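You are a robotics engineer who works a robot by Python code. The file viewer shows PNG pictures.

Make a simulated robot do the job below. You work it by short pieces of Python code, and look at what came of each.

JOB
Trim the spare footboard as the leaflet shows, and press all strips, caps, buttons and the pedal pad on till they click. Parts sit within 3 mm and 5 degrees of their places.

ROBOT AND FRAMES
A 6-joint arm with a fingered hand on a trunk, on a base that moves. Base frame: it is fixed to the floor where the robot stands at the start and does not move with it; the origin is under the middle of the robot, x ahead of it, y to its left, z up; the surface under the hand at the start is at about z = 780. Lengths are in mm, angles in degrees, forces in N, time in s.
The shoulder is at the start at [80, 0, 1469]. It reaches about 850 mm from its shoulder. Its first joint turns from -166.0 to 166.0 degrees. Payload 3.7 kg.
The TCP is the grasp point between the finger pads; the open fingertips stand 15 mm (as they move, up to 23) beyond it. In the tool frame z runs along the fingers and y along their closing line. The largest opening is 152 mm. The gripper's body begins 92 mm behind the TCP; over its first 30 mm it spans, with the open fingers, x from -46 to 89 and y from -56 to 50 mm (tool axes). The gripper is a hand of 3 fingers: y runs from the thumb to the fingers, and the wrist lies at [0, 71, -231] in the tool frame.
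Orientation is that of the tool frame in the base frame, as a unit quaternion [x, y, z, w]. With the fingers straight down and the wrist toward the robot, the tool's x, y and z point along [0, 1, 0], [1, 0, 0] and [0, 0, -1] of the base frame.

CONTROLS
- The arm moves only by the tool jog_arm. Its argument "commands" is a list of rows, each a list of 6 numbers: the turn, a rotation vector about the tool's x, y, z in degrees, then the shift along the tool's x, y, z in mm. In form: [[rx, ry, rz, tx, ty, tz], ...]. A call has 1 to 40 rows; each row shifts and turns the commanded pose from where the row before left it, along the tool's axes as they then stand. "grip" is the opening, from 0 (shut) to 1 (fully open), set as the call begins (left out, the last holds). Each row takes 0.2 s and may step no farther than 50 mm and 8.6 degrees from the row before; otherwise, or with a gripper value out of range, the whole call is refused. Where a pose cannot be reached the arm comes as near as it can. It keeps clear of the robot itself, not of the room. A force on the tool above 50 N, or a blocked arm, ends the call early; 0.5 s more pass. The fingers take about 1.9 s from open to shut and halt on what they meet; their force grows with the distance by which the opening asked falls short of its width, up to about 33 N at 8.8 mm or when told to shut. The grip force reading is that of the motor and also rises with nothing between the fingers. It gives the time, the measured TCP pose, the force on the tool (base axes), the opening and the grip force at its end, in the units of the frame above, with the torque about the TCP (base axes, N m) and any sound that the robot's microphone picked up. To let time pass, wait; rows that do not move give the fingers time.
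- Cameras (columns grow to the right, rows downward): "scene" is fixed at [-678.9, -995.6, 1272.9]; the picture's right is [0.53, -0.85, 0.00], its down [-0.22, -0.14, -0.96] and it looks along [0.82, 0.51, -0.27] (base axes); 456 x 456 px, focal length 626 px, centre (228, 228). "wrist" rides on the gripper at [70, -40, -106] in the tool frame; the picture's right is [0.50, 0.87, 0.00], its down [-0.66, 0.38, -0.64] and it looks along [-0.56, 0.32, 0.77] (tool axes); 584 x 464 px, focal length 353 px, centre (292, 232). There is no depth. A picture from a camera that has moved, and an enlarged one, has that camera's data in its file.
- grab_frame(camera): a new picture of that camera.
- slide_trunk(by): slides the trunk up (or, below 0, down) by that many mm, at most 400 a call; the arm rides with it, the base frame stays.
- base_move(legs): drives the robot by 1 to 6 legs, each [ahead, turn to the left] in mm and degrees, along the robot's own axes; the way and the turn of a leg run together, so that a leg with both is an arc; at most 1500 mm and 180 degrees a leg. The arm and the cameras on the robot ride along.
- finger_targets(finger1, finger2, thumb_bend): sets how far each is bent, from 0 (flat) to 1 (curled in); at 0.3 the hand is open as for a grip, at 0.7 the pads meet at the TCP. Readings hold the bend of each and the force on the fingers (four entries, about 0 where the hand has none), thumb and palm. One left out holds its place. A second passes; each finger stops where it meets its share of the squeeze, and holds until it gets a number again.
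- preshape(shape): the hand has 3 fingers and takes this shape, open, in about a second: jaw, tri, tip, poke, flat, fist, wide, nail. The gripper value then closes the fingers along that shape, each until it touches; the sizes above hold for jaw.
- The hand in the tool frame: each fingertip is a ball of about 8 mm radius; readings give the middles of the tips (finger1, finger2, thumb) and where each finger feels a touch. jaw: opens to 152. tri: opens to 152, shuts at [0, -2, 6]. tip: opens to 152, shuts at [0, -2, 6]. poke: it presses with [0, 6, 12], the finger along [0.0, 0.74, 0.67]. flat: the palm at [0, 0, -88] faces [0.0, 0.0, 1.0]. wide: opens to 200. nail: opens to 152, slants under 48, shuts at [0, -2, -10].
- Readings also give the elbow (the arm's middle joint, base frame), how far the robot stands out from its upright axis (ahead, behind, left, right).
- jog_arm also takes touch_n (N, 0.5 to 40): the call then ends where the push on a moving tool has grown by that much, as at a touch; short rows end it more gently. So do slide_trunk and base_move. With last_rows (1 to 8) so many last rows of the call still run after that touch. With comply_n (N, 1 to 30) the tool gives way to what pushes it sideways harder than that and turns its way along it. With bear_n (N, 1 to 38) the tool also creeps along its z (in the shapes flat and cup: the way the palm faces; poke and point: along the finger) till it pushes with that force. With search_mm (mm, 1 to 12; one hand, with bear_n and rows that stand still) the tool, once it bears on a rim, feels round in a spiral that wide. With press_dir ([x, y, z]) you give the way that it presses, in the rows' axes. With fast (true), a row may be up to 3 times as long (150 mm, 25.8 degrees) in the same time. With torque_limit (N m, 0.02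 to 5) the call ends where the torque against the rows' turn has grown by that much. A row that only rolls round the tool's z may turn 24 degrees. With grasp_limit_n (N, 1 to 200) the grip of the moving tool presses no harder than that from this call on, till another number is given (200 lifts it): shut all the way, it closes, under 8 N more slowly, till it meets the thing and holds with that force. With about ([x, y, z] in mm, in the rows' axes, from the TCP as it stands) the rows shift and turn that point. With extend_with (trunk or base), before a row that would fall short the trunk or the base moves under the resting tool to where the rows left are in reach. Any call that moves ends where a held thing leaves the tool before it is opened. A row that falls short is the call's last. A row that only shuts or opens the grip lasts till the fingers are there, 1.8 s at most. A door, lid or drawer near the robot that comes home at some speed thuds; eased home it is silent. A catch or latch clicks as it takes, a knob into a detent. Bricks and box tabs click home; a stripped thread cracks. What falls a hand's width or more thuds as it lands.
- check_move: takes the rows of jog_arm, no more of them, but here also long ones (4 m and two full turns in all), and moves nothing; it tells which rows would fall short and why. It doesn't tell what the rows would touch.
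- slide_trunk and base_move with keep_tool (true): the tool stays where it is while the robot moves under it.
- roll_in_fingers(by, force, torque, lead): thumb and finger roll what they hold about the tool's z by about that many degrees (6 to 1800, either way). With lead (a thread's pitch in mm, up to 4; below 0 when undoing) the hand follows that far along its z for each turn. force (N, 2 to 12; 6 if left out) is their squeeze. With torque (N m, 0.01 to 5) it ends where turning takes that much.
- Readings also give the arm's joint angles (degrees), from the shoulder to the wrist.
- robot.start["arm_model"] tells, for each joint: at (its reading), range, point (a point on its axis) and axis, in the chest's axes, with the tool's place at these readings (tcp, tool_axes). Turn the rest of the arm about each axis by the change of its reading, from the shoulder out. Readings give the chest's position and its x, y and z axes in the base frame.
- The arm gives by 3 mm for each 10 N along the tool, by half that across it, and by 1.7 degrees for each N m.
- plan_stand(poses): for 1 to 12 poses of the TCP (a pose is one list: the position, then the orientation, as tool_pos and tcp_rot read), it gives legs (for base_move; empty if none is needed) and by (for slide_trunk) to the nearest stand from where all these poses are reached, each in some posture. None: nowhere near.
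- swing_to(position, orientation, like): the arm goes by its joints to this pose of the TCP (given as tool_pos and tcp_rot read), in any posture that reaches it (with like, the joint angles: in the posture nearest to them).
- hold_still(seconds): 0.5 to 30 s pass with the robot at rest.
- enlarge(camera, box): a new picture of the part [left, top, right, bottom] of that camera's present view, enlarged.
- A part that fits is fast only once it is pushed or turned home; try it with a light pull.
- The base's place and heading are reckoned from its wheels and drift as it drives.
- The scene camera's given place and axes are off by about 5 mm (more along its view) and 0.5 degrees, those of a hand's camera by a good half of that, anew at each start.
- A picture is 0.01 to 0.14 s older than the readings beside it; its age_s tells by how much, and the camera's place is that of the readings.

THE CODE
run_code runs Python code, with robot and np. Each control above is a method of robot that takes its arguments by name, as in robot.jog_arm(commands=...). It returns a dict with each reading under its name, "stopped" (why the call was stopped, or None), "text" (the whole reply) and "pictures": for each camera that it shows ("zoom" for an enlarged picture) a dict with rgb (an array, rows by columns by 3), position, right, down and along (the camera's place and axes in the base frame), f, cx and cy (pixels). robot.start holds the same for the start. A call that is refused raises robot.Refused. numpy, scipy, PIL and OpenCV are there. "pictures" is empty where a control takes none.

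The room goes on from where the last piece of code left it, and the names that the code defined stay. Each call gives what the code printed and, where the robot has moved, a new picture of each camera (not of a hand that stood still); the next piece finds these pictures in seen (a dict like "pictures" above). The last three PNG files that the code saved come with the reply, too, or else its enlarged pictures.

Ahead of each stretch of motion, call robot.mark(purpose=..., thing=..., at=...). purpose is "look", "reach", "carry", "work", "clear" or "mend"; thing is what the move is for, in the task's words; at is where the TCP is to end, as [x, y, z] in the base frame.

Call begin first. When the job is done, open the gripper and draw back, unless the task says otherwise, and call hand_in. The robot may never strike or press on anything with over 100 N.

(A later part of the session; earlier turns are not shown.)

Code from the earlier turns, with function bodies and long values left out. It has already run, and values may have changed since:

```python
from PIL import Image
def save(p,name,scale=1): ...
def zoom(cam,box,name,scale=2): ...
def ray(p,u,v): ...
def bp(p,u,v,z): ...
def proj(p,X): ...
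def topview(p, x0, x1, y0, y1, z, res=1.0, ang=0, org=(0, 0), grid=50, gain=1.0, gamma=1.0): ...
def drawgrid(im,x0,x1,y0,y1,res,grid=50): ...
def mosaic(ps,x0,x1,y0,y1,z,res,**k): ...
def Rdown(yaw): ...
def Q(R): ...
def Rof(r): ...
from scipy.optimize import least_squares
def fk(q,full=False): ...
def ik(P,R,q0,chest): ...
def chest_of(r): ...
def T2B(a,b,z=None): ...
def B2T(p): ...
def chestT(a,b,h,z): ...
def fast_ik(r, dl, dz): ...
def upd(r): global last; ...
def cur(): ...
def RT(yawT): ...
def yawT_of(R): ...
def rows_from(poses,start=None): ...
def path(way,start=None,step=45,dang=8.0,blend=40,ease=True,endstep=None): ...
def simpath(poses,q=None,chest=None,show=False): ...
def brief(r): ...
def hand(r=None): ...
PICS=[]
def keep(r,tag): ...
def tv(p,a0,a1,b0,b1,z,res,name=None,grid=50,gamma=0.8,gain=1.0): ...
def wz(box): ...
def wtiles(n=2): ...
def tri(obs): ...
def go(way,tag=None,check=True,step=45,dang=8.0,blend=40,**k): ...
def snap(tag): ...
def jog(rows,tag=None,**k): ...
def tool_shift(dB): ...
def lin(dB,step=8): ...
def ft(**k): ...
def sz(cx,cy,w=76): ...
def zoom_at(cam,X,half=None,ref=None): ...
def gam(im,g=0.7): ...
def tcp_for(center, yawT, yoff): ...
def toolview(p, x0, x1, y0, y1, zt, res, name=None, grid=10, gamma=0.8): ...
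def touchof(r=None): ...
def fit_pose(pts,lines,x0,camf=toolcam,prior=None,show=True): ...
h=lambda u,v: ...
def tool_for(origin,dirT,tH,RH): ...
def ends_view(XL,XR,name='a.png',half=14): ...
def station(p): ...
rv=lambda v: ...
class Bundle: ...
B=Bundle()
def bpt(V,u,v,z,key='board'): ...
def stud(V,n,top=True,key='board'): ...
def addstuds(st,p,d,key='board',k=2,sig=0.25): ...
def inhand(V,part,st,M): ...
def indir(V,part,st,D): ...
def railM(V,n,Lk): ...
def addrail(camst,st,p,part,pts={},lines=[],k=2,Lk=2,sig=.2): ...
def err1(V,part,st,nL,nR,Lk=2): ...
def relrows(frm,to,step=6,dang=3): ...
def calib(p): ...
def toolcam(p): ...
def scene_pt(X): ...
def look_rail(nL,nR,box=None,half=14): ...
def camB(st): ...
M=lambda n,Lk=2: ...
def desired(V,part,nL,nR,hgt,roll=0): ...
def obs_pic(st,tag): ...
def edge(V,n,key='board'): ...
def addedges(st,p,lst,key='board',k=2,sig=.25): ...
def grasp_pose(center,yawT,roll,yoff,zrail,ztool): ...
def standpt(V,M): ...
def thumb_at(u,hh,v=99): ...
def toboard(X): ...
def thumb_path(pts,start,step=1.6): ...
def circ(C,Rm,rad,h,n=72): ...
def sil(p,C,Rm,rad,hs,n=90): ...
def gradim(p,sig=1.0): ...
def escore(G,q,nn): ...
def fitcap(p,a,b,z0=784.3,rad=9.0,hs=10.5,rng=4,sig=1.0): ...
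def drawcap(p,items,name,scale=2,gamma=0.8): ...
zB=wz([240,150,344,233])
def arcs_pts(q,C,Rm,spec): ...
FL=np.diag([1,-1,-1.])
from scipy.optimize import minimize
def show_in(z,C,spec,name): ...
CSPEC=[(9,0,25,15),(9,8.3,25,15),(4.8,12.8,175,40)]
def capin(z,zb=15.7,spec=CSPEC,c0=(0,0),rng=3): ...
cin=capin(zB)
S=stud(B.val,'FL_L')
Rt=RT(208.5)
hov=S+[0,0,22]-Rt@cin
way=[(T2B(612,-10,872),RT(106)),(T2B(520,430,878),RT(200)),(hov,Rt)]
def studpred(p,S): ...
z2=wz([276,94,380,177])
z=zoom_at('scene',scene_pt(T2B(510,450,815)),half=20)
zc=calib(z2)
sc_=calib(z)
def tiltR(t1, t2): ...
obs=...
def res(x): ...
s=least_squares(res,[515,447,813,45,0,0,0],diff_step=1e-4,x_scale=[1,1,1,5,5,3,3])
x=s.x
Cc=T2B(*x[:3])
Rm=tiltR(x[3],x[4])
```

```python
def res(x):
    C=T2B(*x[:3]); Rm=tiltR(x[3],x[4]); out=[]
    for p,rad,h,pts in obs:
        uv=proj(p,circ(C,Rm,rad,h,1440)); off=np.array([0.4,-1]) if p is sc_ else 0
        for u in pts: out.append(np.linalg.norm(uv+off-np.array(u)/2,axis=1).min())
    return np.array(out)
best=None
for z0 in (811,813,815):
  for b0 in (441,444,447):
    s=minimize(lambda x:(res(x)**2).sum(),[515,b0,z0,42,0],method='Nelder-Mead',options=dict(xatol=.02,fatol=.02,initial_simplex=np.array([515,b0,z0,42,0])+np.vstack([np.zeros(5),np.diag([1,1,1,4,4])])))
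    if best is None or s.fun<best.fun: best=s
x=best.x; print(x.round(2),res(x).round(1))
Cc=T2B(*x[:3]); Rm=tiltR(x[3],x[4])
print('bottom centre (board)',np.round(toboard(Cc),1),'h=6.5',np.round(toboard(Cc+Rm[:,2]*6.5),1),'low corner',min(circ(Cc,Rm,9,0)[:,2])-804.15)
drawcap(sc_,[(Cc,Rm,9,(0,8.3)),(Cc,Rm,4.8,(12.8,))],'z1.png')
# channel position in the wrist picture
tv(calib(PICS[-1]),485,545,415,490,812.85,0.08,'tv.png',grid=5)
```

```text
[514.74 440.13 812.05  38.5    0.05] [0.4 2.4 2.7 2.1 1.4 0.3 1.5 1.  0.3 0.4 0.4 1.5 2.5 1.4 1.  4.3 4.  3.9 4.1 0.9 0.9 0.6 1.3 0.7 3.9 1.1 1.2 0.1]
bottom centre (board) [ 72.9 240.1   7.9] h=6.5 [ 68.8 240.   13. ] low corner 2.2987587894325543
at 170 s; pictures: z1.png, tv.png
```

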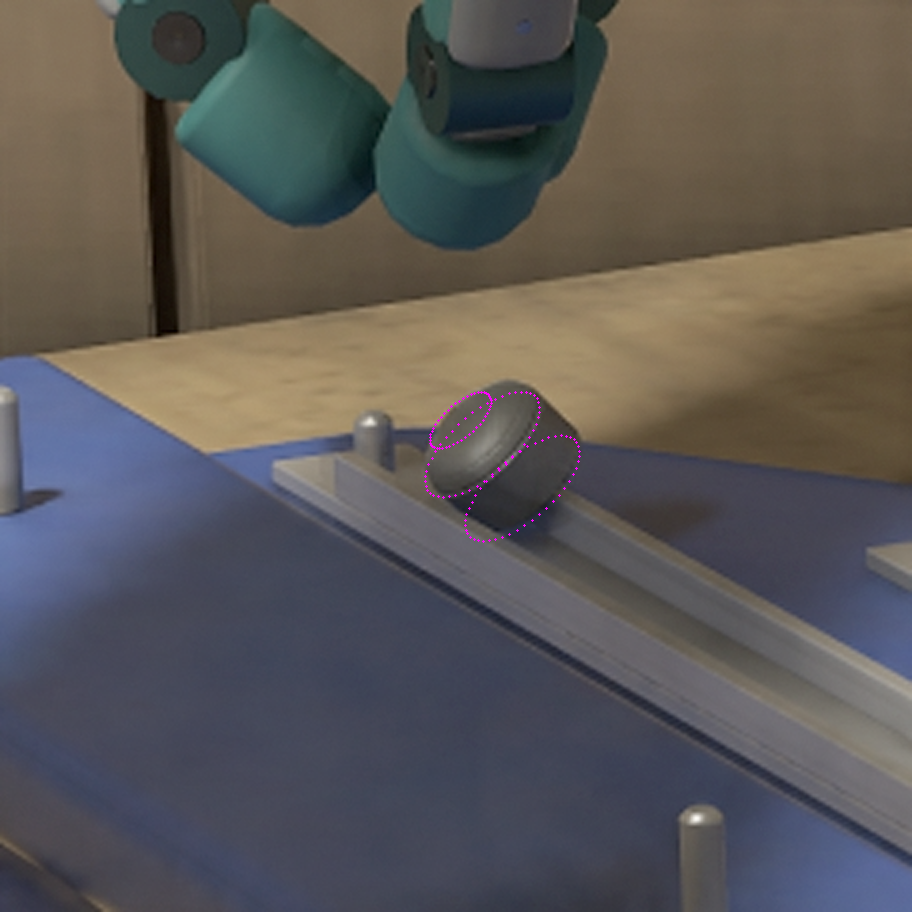

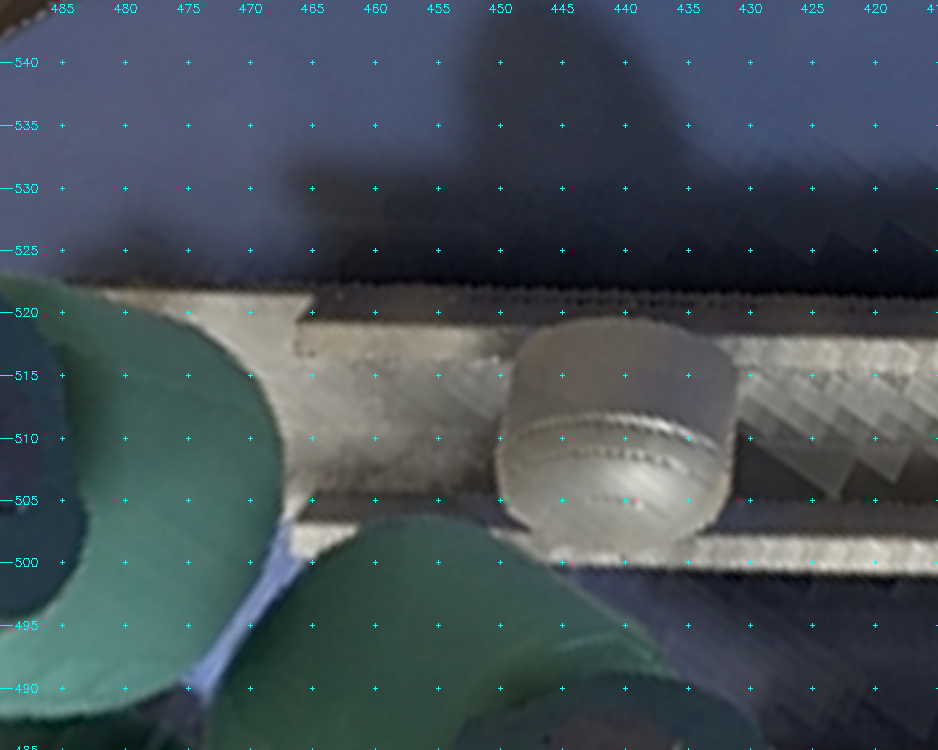

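```python
pc=calib(PICS[-1])
for uv in [(197,165),(215,95),(240,2)]: print(B2T(bp(pc,*uv,804.15)).round(1))
robot.mark(purpose='mend',thing='grey cap (slipped, lies tilted in the channel)',at=T2B(520.3,439.8,824).tolist())
way=[(T2B(520.3,439.8,842),RT(178.5))]
print(simpath(path(way+[(T2B(520.3,439.8,823),RT(178.5)),(T2B(545,440,835),RT(178.5)),(T2B(545,440,820),RT(178.5))])))
r=go(way,tag='re_c2a',grip=0.178,step=12,dang=7); hand()
pc=calib(PICS[-1]); print(B2T(station(PICS[-1])[0]))
tv(pc,485,575,400,490,814,0.1,'tv.png',grid=10)
z2=zoom_at('wrist',T2B(512,440,815),half=52); drawcap(calib(z2),[(Cc,Rm,9,(0,8.3)),(Cc,Rm,4.8,(12.8,))],'z2.png')
```

```text
[531.3 504.7 804.2]
[552.3 473.1 804.2]
[573.2 441.  804.2]
{'err': np.float64(5.2), 'elbow_z': 1076, 'j6': -71, 'j7': 147, 'q': array([ -59.28,   65.08,    0.  ,   13.48,  -37.38,  -56.51, -112.69])}
t 172.0 T [521.3 439.  842. ] yawT 177.90 tilt [0.13 0.19] F [0.0, 0.5, 0.0] w 26.8 gf 0.1 stop None
    joints allow a turn about the tool's z of: [10.0, -40.0]
   tips [[19.1, 11.1, 6.6], [-18.8, 11.2, 5.9], [0.2, -21.3, 7.3]] ff [0.0, 0.0, 0.0, 0.0, 0.0, 0.1] bend [0.63, 0.63, 0.63] q [-61.0, 56.1, 0.0, 37.8, -33.5, -71.2, -120.8] chest z 1250.1 tq [-0.02, 0.02, 0.02]
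[521.35 439.53 841.61]
at 172 s; pictures: scene, wrist, tv.png, z2.png
```

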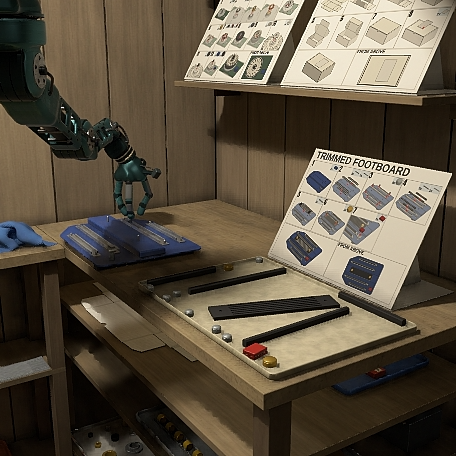

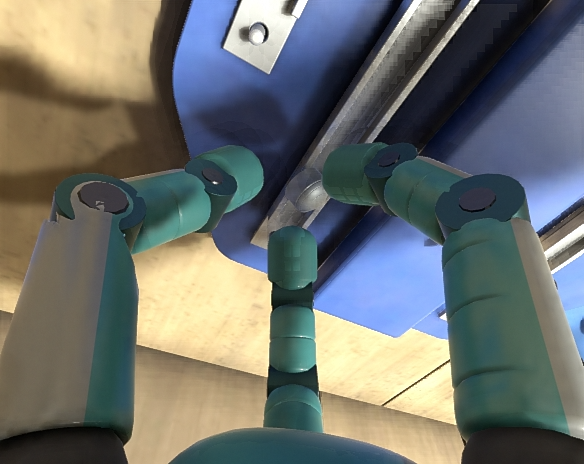

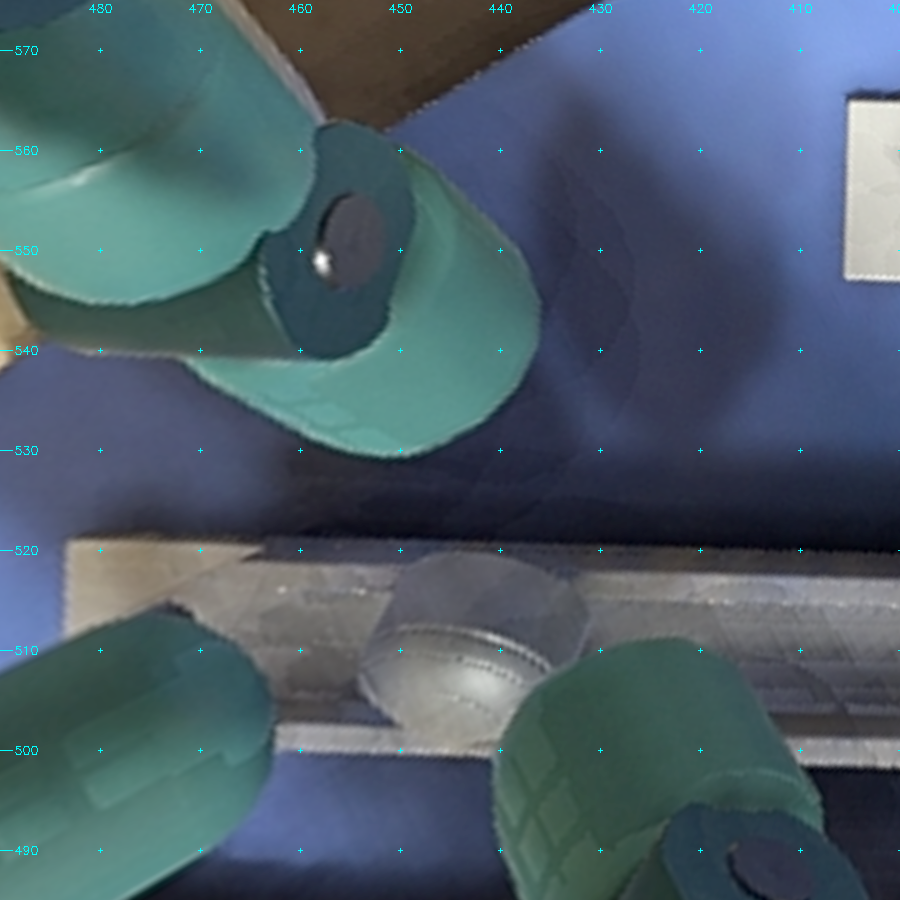

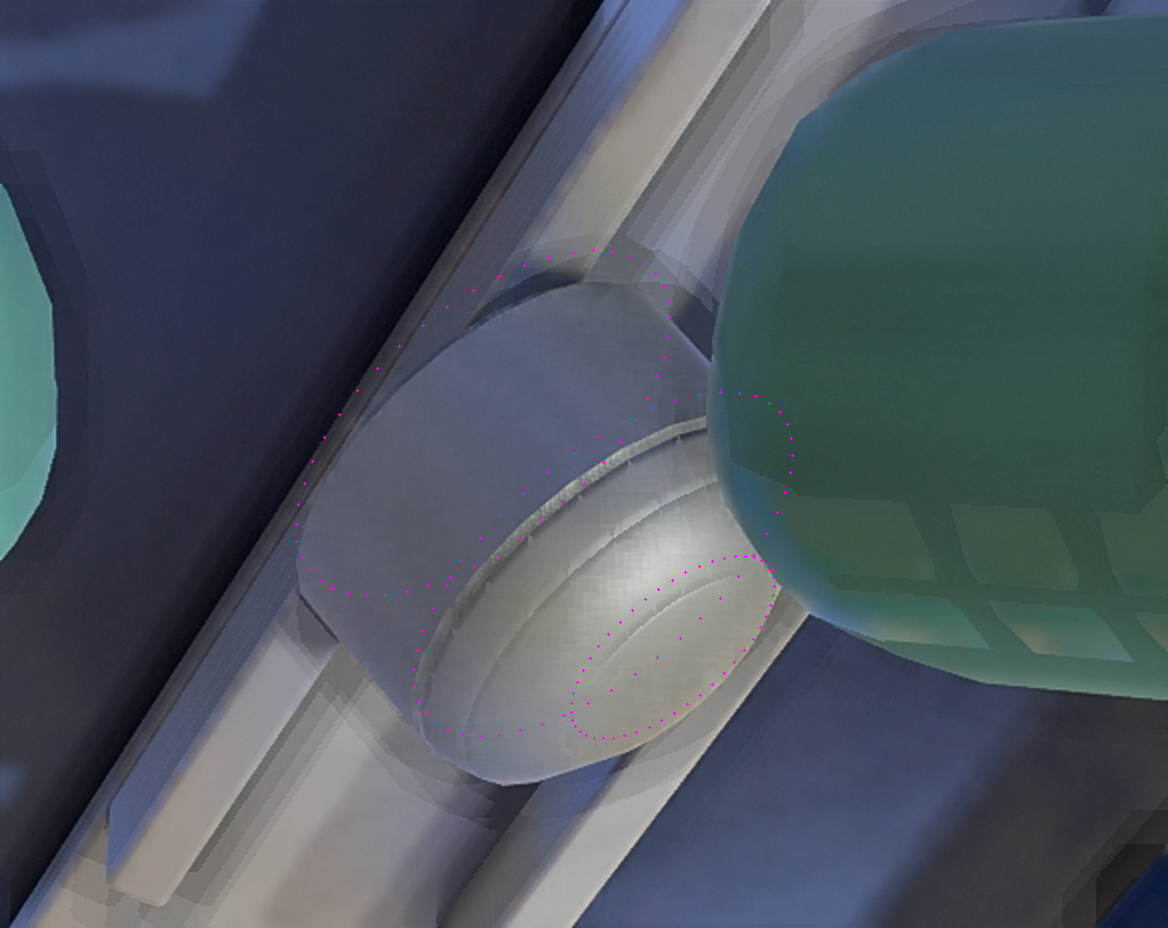

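```python
Ps,Rs=station(PICS[-1])
rows=relrows((Ps,Rs),(T2B(520.4,440.7,828.5),RT(178.5)),step=5,dang=2)
r=jog(rows)
r=jog([[0,0,0,0,0,1.0]]*8,touch_n=1.5,tag='re_c2b'); hand()
z2=zoom_at('wrist',T2B(512,440,815),half=60); save(z2,'z2.png',2)
z=zoom_at('scene',scene_pt(T2B(512,442,818)),half=20); save(z,'z1.png',2)
```

```text
t 173.0 T [520.1 440.2 826.3] yawT 178.47 tilt [-0.03  0.16] F [-0.3, -0.3, 0.5] w 26.8 gf 0.1 stop None
    joints allow a turn about the tool's z of: [10.0, -40.0]
t 174.5 T [520.6 439.9 824.9] yawT 178.47 tilt [-0.03  0.16] F [0.9, 0.4, 1.7] w 25.5 gf 0.1 stop stopped in row 5: the force on the tool changed by as much as was asked; the commanded pose now lies on the row's line, as far along as the tool got
    touch: [[20.5, 18.4, 12.5], -, -] | joints allow a turn about the tool's z of: [0.0, -40.0] | stopped in row 5: the force on the tool changed by as much as was asked; the commanded pose now lies on the row's line, as far along as the tool got
   tips [[19.1, 11.1, 6.6], [-18.8, 11.2, 5.9], [0.2, -21.3, 7.3]] ff [0.4, 0.0, 0.0, 0.1, 0.0, 0.0] bend [0.63, 0.63, 0.63] q [-61.1, 56.9, 0.0, 32.7, -34.2, -67.5, -118.8] chest z 1250.1 tq [0.02, -0.02, 0.02]
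at 175 s; pictures: scene, wrist, z2.png, z1.png
```

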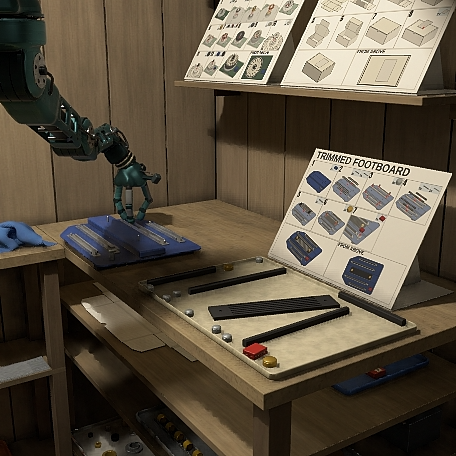

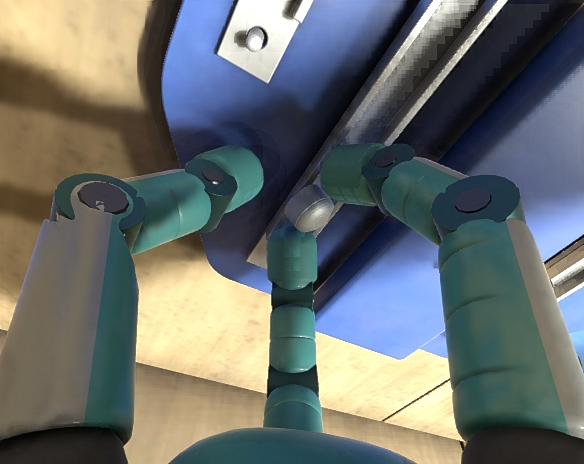

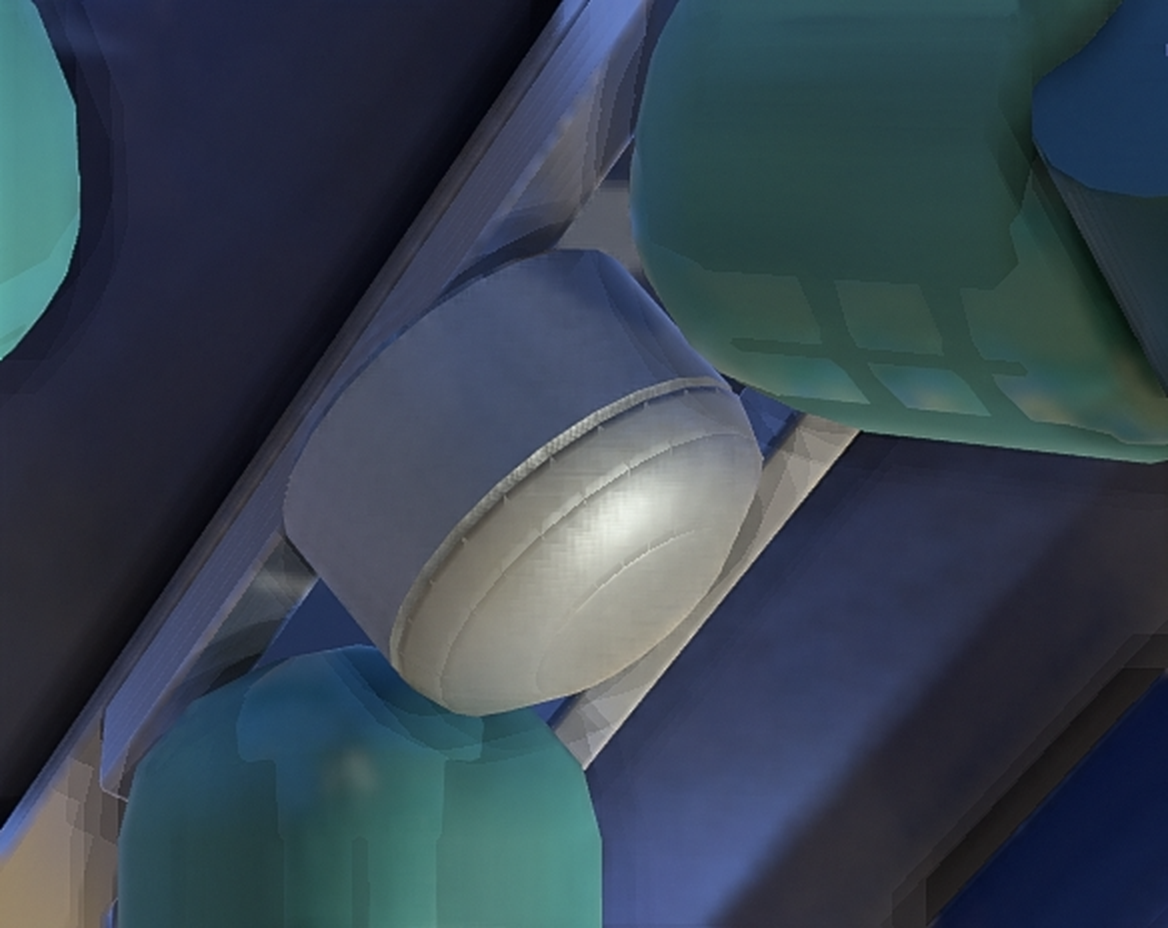

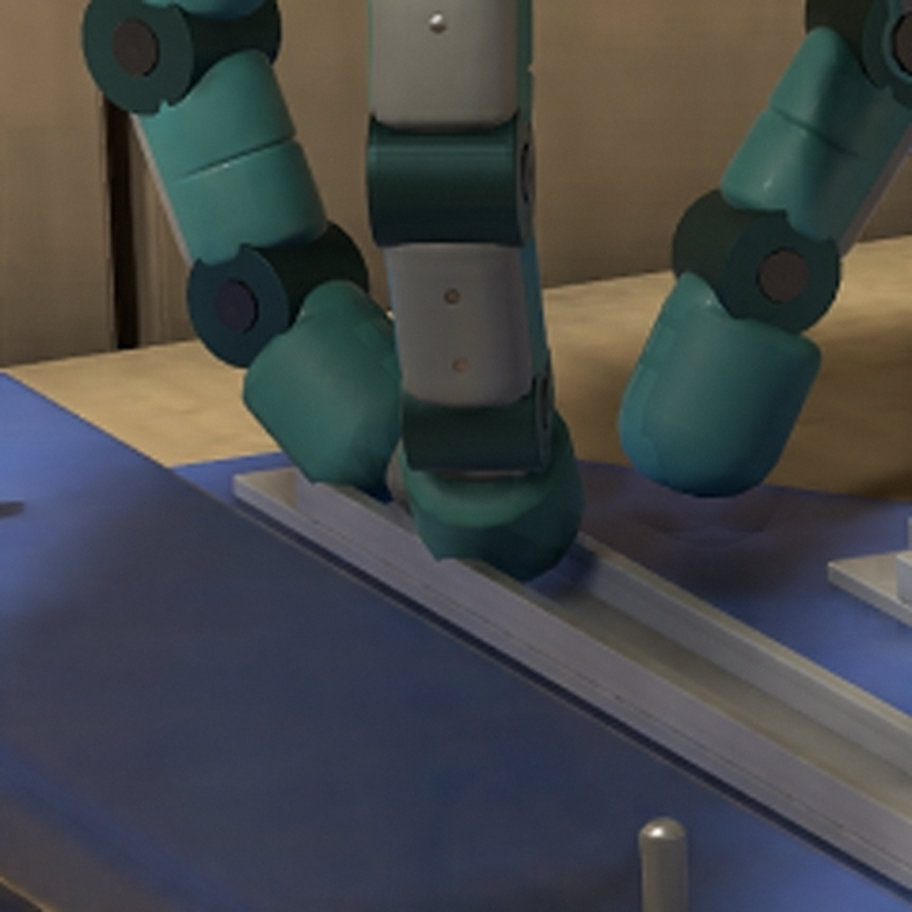

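```python
r=jog([[0,0,0,0,0,0]]*3,grip=0.11,grasp_limit_n=5); hand()
zA=zoom_at('wrist',T2B(512,440,815),half=60); save(zA,'z2.png',2)
```

```text
t 175.8 T [520.2 440.1 825.2] yawT 178.47 tilt [-0.03  0.16] F [-0.5, -0.4, 1.1] w 16.5 gf 0.0 stop None
    mean force: [0.2, -0.11, 0.21] | touch: [[9.0, 9.2, 7.1], [-8.7, 9.9, 7.4], -] | joints allow a turn about the tool's z of: [0.0, -40.0]
   tips [[15.5, 8.7, 6.1], [-16.0, 8.6, 6.3], [0.1, -15.6, 5.8]] ff [1.4, 1.4, 0.0, 0.1, 0.1, 0.1] bend [0.64, 0.64, 0.66] q [-61.1, 56.8, 0.0, 33.1, -34.2, -67.7, -118.8] chest z 1250.1 tq [0.01, 0.03, -0.02]
at 176 s; pictures: scene, wrist, z2.png
```

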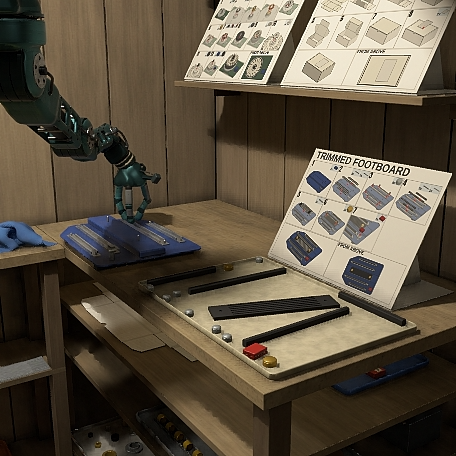

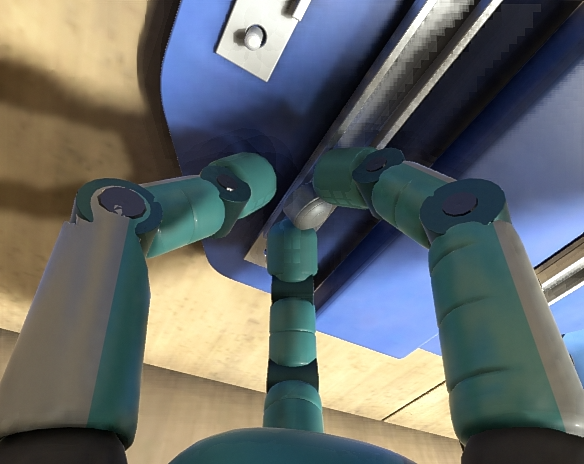

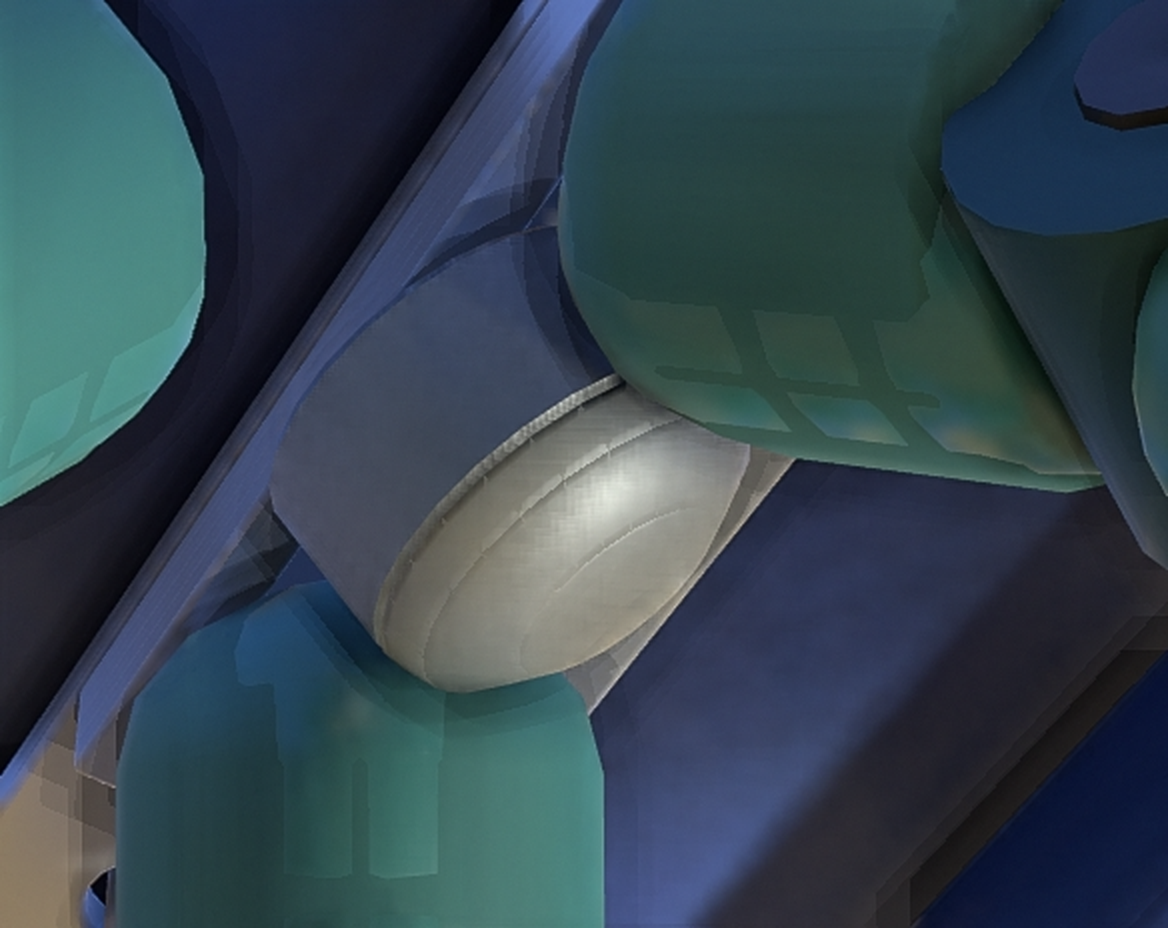

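```python
robot.mark(purpose='mend',thing='grey cap (stand it upright on the plate)',at=T2B(545.5,434,821).tolist())
P,R=cur()
rows=[[0,0,0,0,0,-4],[0,0,0,0,0,-5]]+[[0,0,0]+tool_shift(T2B(*d)-T2B(0,0,0)) for d in [(5,-1,2),(9,-2,0),(8,-2,0),(3.5,-1,0)]]
r=jog(rows,tag='re_c2c'); hand()
zB=dict(robot.enlarge(camera='wrist',box=[float(v) for v in zA['box']])['pictures']['zoom']) if 'box' in zA else wz([250,160,370,255]); save(zB,'z2.png',2)
z=zoom_at('scene',scene_pt(T2B(538,434,820)),half=20); save(z,'z1.png',2)
```

```text
t 177.7 T [544.7 433.8 835.6] yawT 178.47 tilt [-0.03  0.16] F [0.6, -0.5, 0.3] w 16.6 gf 0.0 stop None
    touch: [[9.5, 7.7, 6.2], [-8.9, 9.0, 6.0], -] | joints allow a turn about the tool's z of: [0.0, -40.0]
   tips [[15.3, 9.2, 6.3], [-15.2, 8.9, 5.9], [0.1, -15.6, 5.8]] ff [3.7, 3.8, 0.0, 0.0, 0.1, 0.1] bend [0.65, 0.65, 0.66] q [-58.8, 62.4, 0.0, 23.1, -34.5, -62.7, -118.2] chest z 1250.1 tq [0.01, -0.01, -0.01]
at 178 s; pictures: scene, wrist, z2.png, z1.png
```

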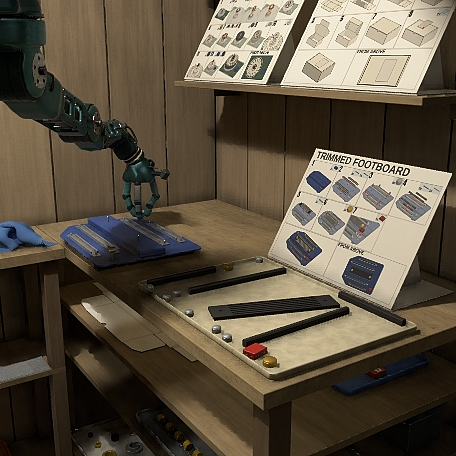

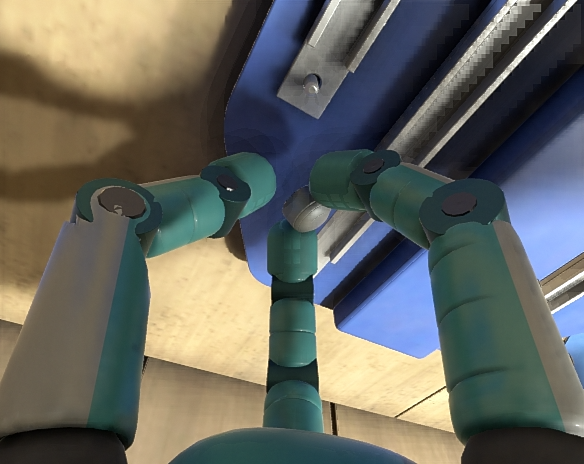

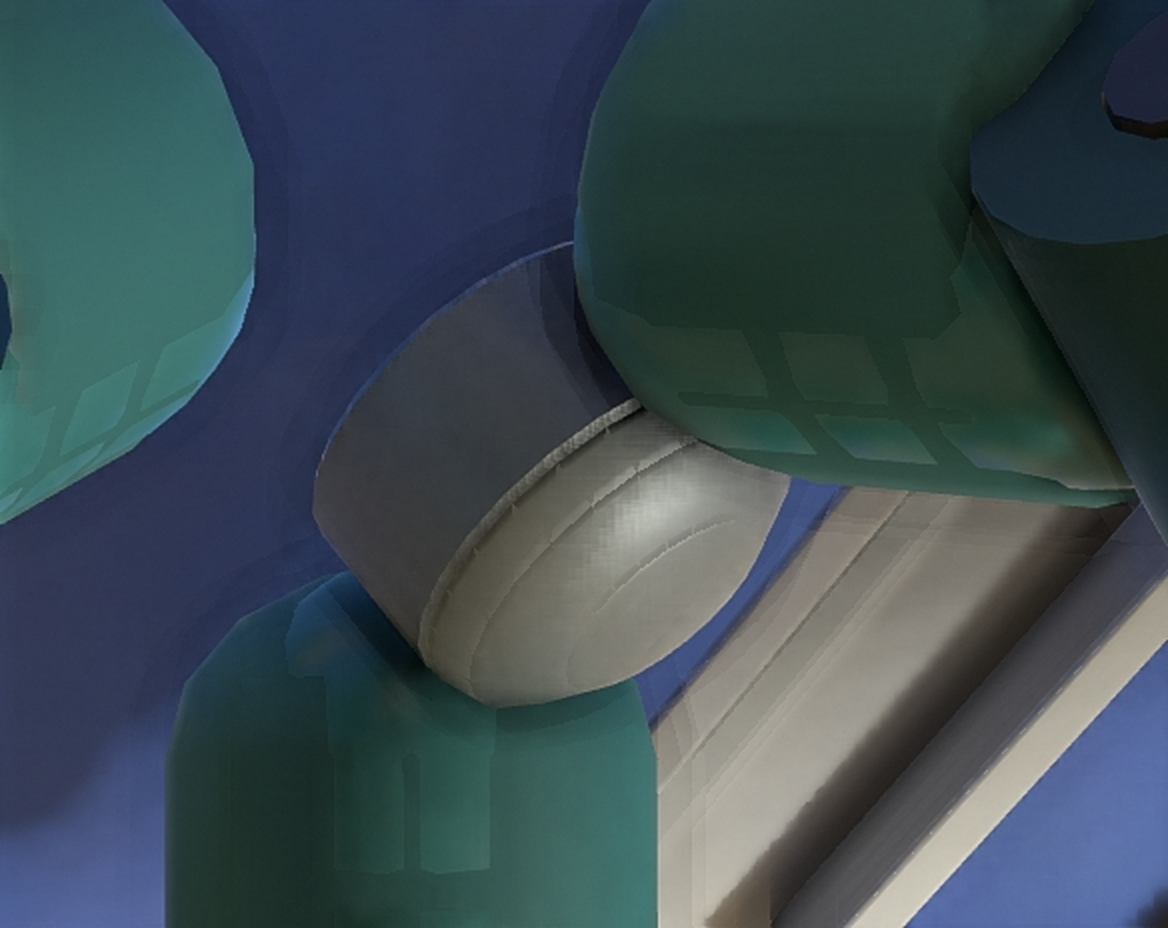

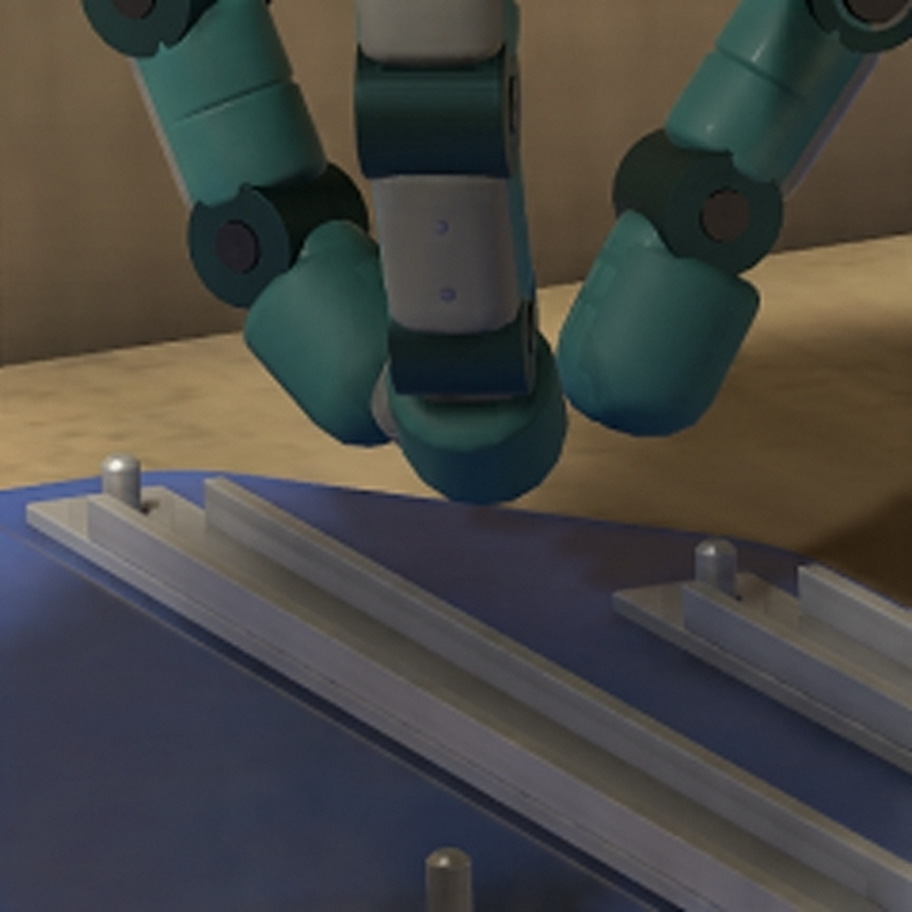

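```python
r=upd(robot.slide_trunk(by=-11)); brief(r)
r=jog([[0,0,0,0,0,0.9]]*6,touch_n=1.2); hand()
r=jog([[0,0,0,0,0,0]]*3,grip=0.175,tag='re_c2d'); hand()
z2=wz([240,145,360,240]); save(z2,'z2.png',2)
z=zoom_at('scene',scene_pt(T2B(542,434,812)),half=20); save(z,'z1.png',2)
```

```text
t 179.3 T [546.1 433.2 824.3] yawT 178.47 tilt [-0.03  0.16] F [0.7, -0.3, -0.4] w 16.4 gf 0.0 stop None
    touch: [[9.1, 7.4, 4.6], [-9.2, 9.2, 6.6], -]
t 181.2 T [544.7 434.1 819.6] yawT 178.88 tilt [-0.1   0.06] F [0.2, -0.5, 0.1] w 16.4 gf 0.1 stop stopped in row 6: the force on the tool changed by as much as was asked; the commanded pose now lies on the row's line, as far along as the tool got
    touch: [[7.9, 8.2, 5.4], [-8.5, 9.3, 4.5], -] | joints allow a turn about the tool's z of: [0.0, -40.0] | stopped in row 6: the force on the tool changed by as much as was asked; the commanded pose now lies on the row's line, as far along as the tool got
   tips [[14.0, 8.6, 6.4], [-15.4, 8.5, 6.1], [0.1, -15.6, 5.8]] ff [4.4, 4.4, 0.1, 0.1, 0.0, 0.0] bend [0.66, 0.66, 0.66] q [-58.8, 65.5, 0.0, 14.3, -36.2, -58.0, -115.0] chest z 1241.0 tq [0.01, 0.0, 0.0]
t 182.3 T [544.9 434.4 820.1] yawT 178.98 tilt [-0.03  0.16] F [0.0, 0.1, 0.1] w 26.9 gf 0.2 stop None
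    mean force: [-0.1, -0.05, -0.26] | joints allow a turn about the tool's z of: [0.0, -40.0]
   tips [[17.9, 11.1, 6.2], [-18.1, 11.3, 6.1], [-0.4, -21.0, 6.5]] ff [0.0, 0.1, 0.0, 0.0, 0.0, 0.1] bend [0.64, 0.64, 0.63] q [-58.8, 65.6, 0.0, 14.3, -36.2, -58.0, -115.0] chest z 1241.0 tq [0.02, 0.0, 0.03]
at 182 s; pictures: scene, wrist, z2.png, z1.png
```

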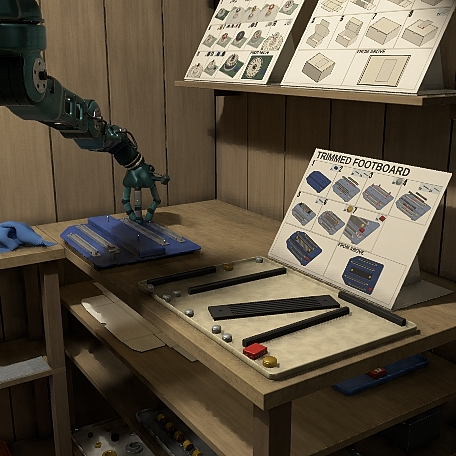

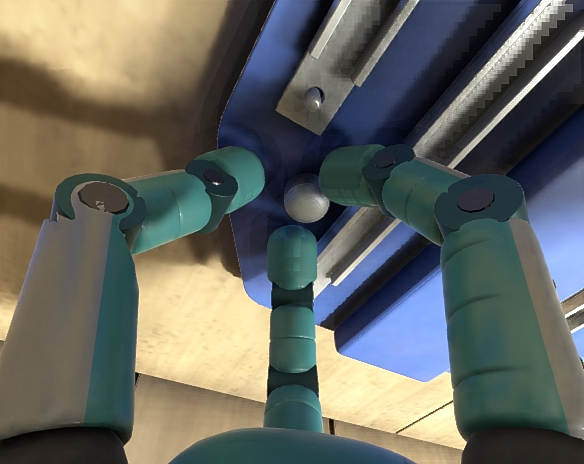

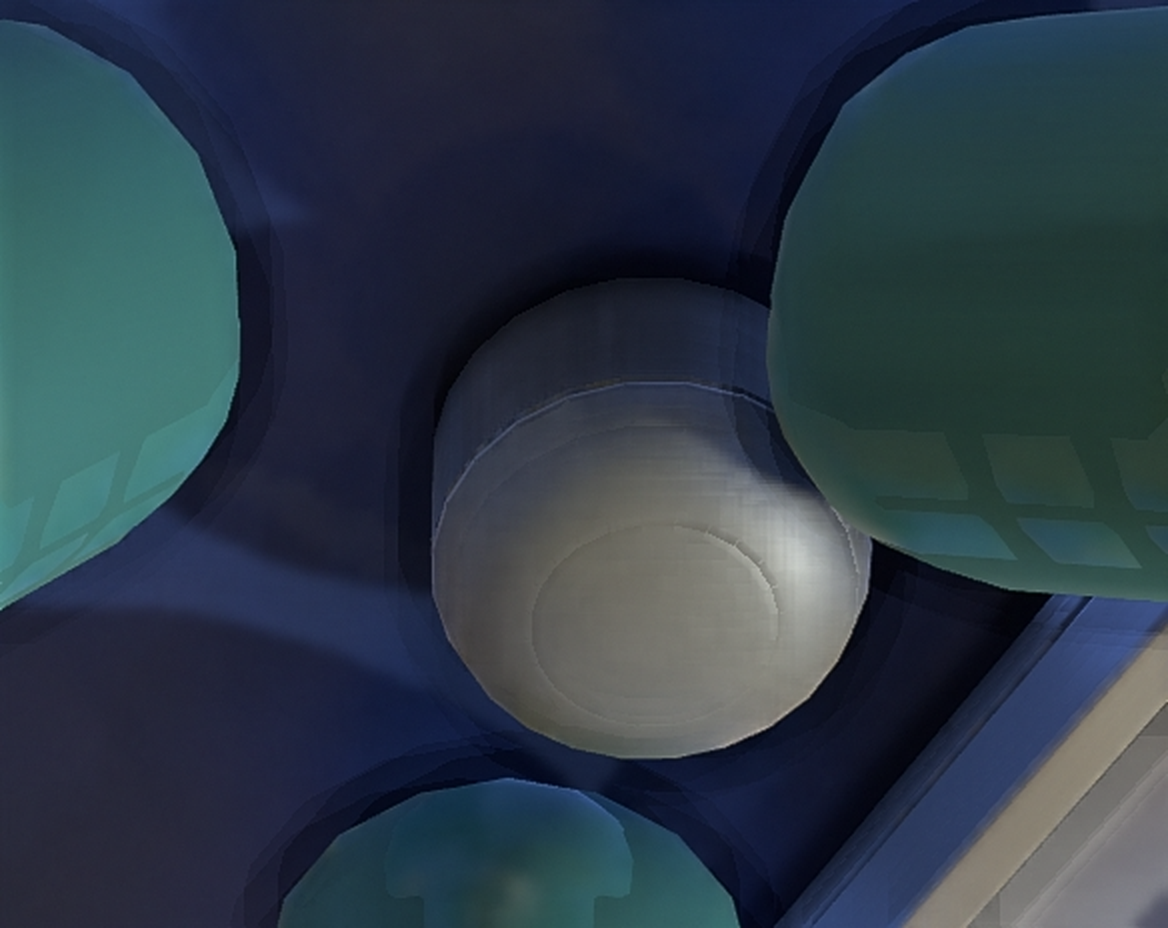

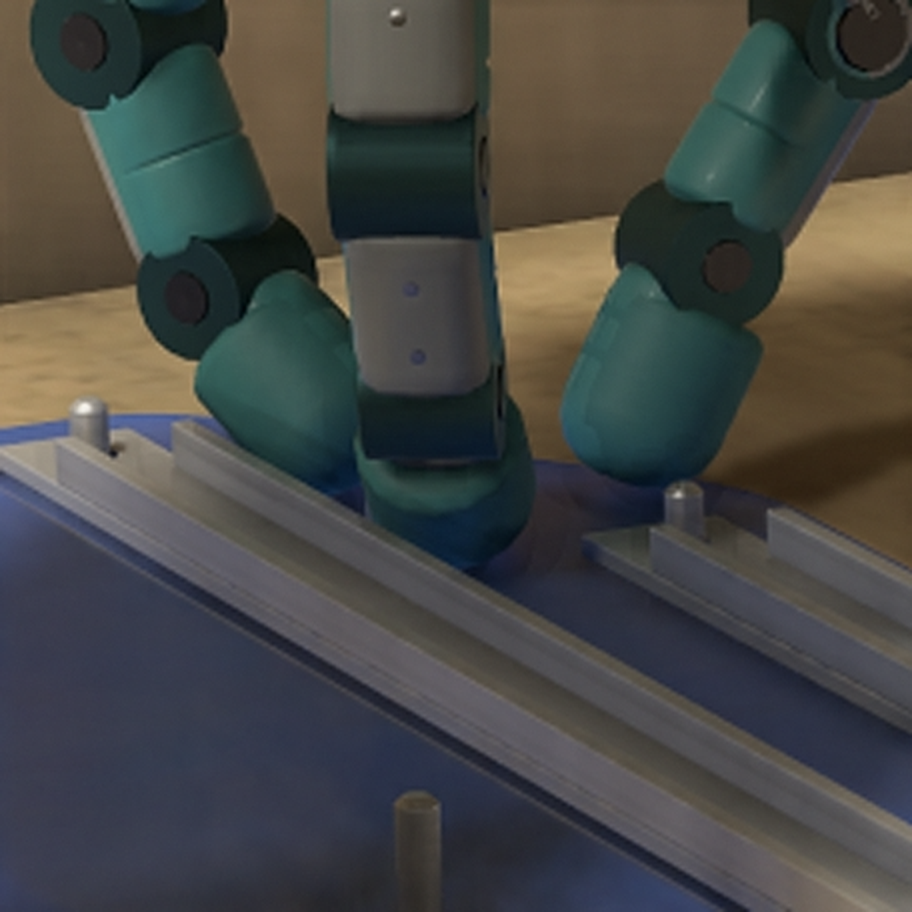

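```python
c=capin(z2,zb=16.0,c0=(2,4.5)); print(c)
BOX=[240,150,344,233]
robot.mark(purpose='mend',thing='grey cap (grip it anew)',at=T2B(541,432,820).tolist())
r=jog([[0,0,0,c[0]*0.5,c[1]*0.4,-0.3],[0,0,0,c[0]*0.5,c[1]*0.3,0]],grip=0.155)
r=jog([[0,0,0,0,0,0]]*2,grip=0.0,grasp_limit_n=10,bear_n=4); hand()
Z=[wz(BOX)]
r=jog([[0,0,0,0,0,0]]*2,grasp_limit_n=4); hand()
Z.append(wz(BOX))
def strip(Z,name,box=(60,440,120,460)):
    ims=[gam(z['rgb'].astype(np.uint8)[box[0]:box[1],box[2]:box[3]],0.7) for z in Z]
    im=np.hstack(ims).copy()
    for y in range(20,im.shape[0],40): im[y,::4]=(255,255,0)
    Image.fromarray(im).resize((int(im.shape[1]*1.4),int(im.shape[0]*1.4)),Image.LANCZOS).save(name)
strip(Z,'cmp.png'); print([capin(z,16.0).round(2) for z in Z])
```

```text
[ 2.66  6.54 16.  ]
t 183.2 T [539.5 431.3 819.8] yawT 178.98 tilt [-0.1   0.06] F [-0.1, -0.1, 0.1] w 22.3 gf 0.1 stop None
    joints allow a turn about the tool's z of: [0.0, -40.0]
t 185.1 T [540.1 432.2 819.4] yawT 178.98 tilt [0.06 0.1 ] F [-0.2, -1.6, 5.7] w 13.7 gf 9.9 stop None
    mean force: [0.29, -0.04, 3.74] | touch: [[8.4, 4.3, 7.8], [-7.7, 4.2, 7.7], [-0.4, -7.6, 8.1]] | joints allow a turn about the tool's z of: [0.0, -40.0]
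   tips [[12.5, 6.0, 4.8], [-13.5, 8.3, 6.2], [-0.5, -12.7, 5.9]] ff [8.6, 9.5, 0.1, 0.0, 10.5, 0.0] bend [0.67, 0.67, 0.67] q [-59.0, 59.7, 0.0, 27.1, -34.2, -63.7, -119.3] chest z 1241.7 tq [-0.01, 0.02, 0.0]
t 185.9 T [540.  432.1 819.5] yawT 178.98 tilt [0.06 0.1 ] F [-0.6, -0.1, 4.7] w 13.2 gf 4.7 stop None
    mean force: [0.06, -0.79, 4.7] | touch: [[7.2, 4.7, 7.3], [-7.7, 4.8, 8.2], [-1.9, -7.5, 8.2]] | joints allow a turn about the tool's z of: [0.0, -40.0]
   tips [[12.9, 6.9, 6.0], [-13.5, 8.3, 6.2], [-0.1, -14.3, 6.8]] ff [4.8, 5.6, 0.0, 0.0, 5.8, 0.0] bend [0.67, 0.66, 0.67] q [-59.0, 59.3, 0.0, 28.2, -34.0, -64.2, -119.7] chest z 1241.6 tq [0.0, -0.02, 0.0]
[array([ 0.36,  2.1 , 16.  ]), array([ 0.54,  2.04, 16.  ])]
at 186 s; pictures: scene, wrist, cmp.png
```

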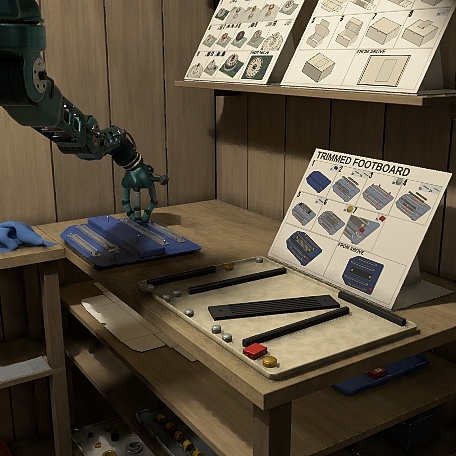

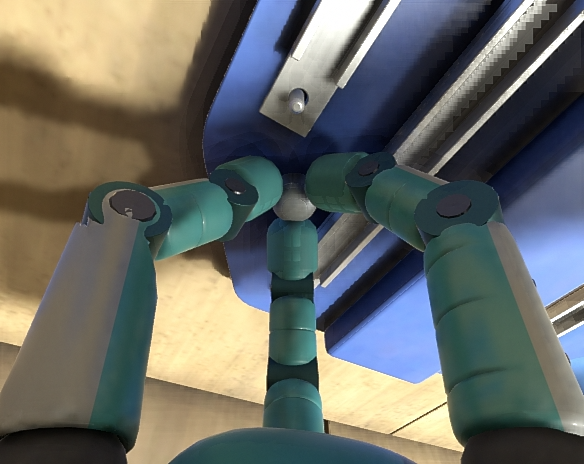

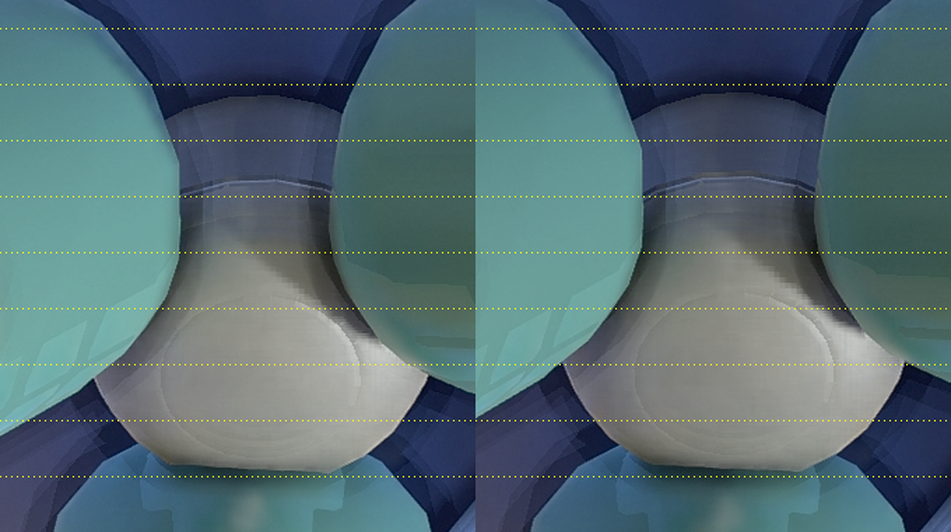

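```python
robot.mark(purpose='carry',thing='grey cap',at=(stud(B.val,'FL_L')+[0,0,8]).tolist())
r=jog([[0,0,0,0,0,-4],[0,0,0,0,0,-8]]); hand()
Z.append(wz(BOX)); cin=capin(Z[-1],16.0); print(cin)
S=stud(B.val,'FL_L'); Rt=RT(208.5)
hov=S+[0,0,22]-Rt@cin
r=go([(T2B(533,442,846),RT(185)),(hov,Rt)],tag='c2hov',step=16,dang=6,blend=20); hand()
Z.append(wz(BOX)); strip(Z[1:],'cmp.png'); print([capin(z,16.0).round(2) for z in Z])
print(studpred(PICS[-1],S))
z2=wz([240,130,344,213]); save(z2,'z2.png',2)
```

```text
t 186.7 T [539.6 429.8 828.8] yawT 178.98 tilt [0. 0.] F [0.0, 0.1, -0.4] w 12.6 gf 4.1 stop None
    touch: [[7.0, 5.9, 7.7], [-8.0, 5.3, 7.2], [-1.4, -7.5, 8.3]] | joints allow a turn about the tool's z of: [10.0, -40.0]
   tips [[12.9, 6.9, 6.0], [-14.2, 8.2, 6.1], [-0.1, -14.3, 6.8]] ff [2.9, 3.6, 0.0, 0.0, 3.7, 0.0] bend [0.67, 0.66, 0.67] q [-59.0, 58.0, 0.0, 33.1, -33.0, -67.3, -122.0] chest z 1240.9 tq [-0.02, 0.02, -0.01]
[ 1.02  1.98 16.  ]
t 188.4 T [512.8 480.8 853.4] yawT 208.35 tilt [-0.04 -0.11] F [0.3, -0.4, -0.8] w 12.9 gf 3.6 stop None
    touch: [[7.9, 5.2, 6.8], [-8.2, 5.9, 7.7], [-0.6, -8.2, 7.8]] | joints allow a turn about the tool's z of: [20.0, -10.0]
   tips [[13.3, 8.4, 5.7], [-14.2, 8.2, 6.1], [-0.1, -14.3, 6.8]] ff [2.7, 3.5, 0.1, 0.0, 3.5, 0.0] bend [0.67, 0.66, 0.67] q [-61.6, 57.5, 0.0, 39.3, -18.1, -60.7, -151.6] chest z 1241.0 tq [0.01, 0.02, -0.01]
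[array([ 0.36,  2.1 , 16.  ]), array([ 0.54,  2.04, 16.  ]), array([ 1.02,  1.98, 16.  ]), array([ 1.02,  1.86, 16.  ])]
[ 2.11  3.72 39.16]
at 188 s; pictures: scene, wrist, cmp.png, z2.png
```

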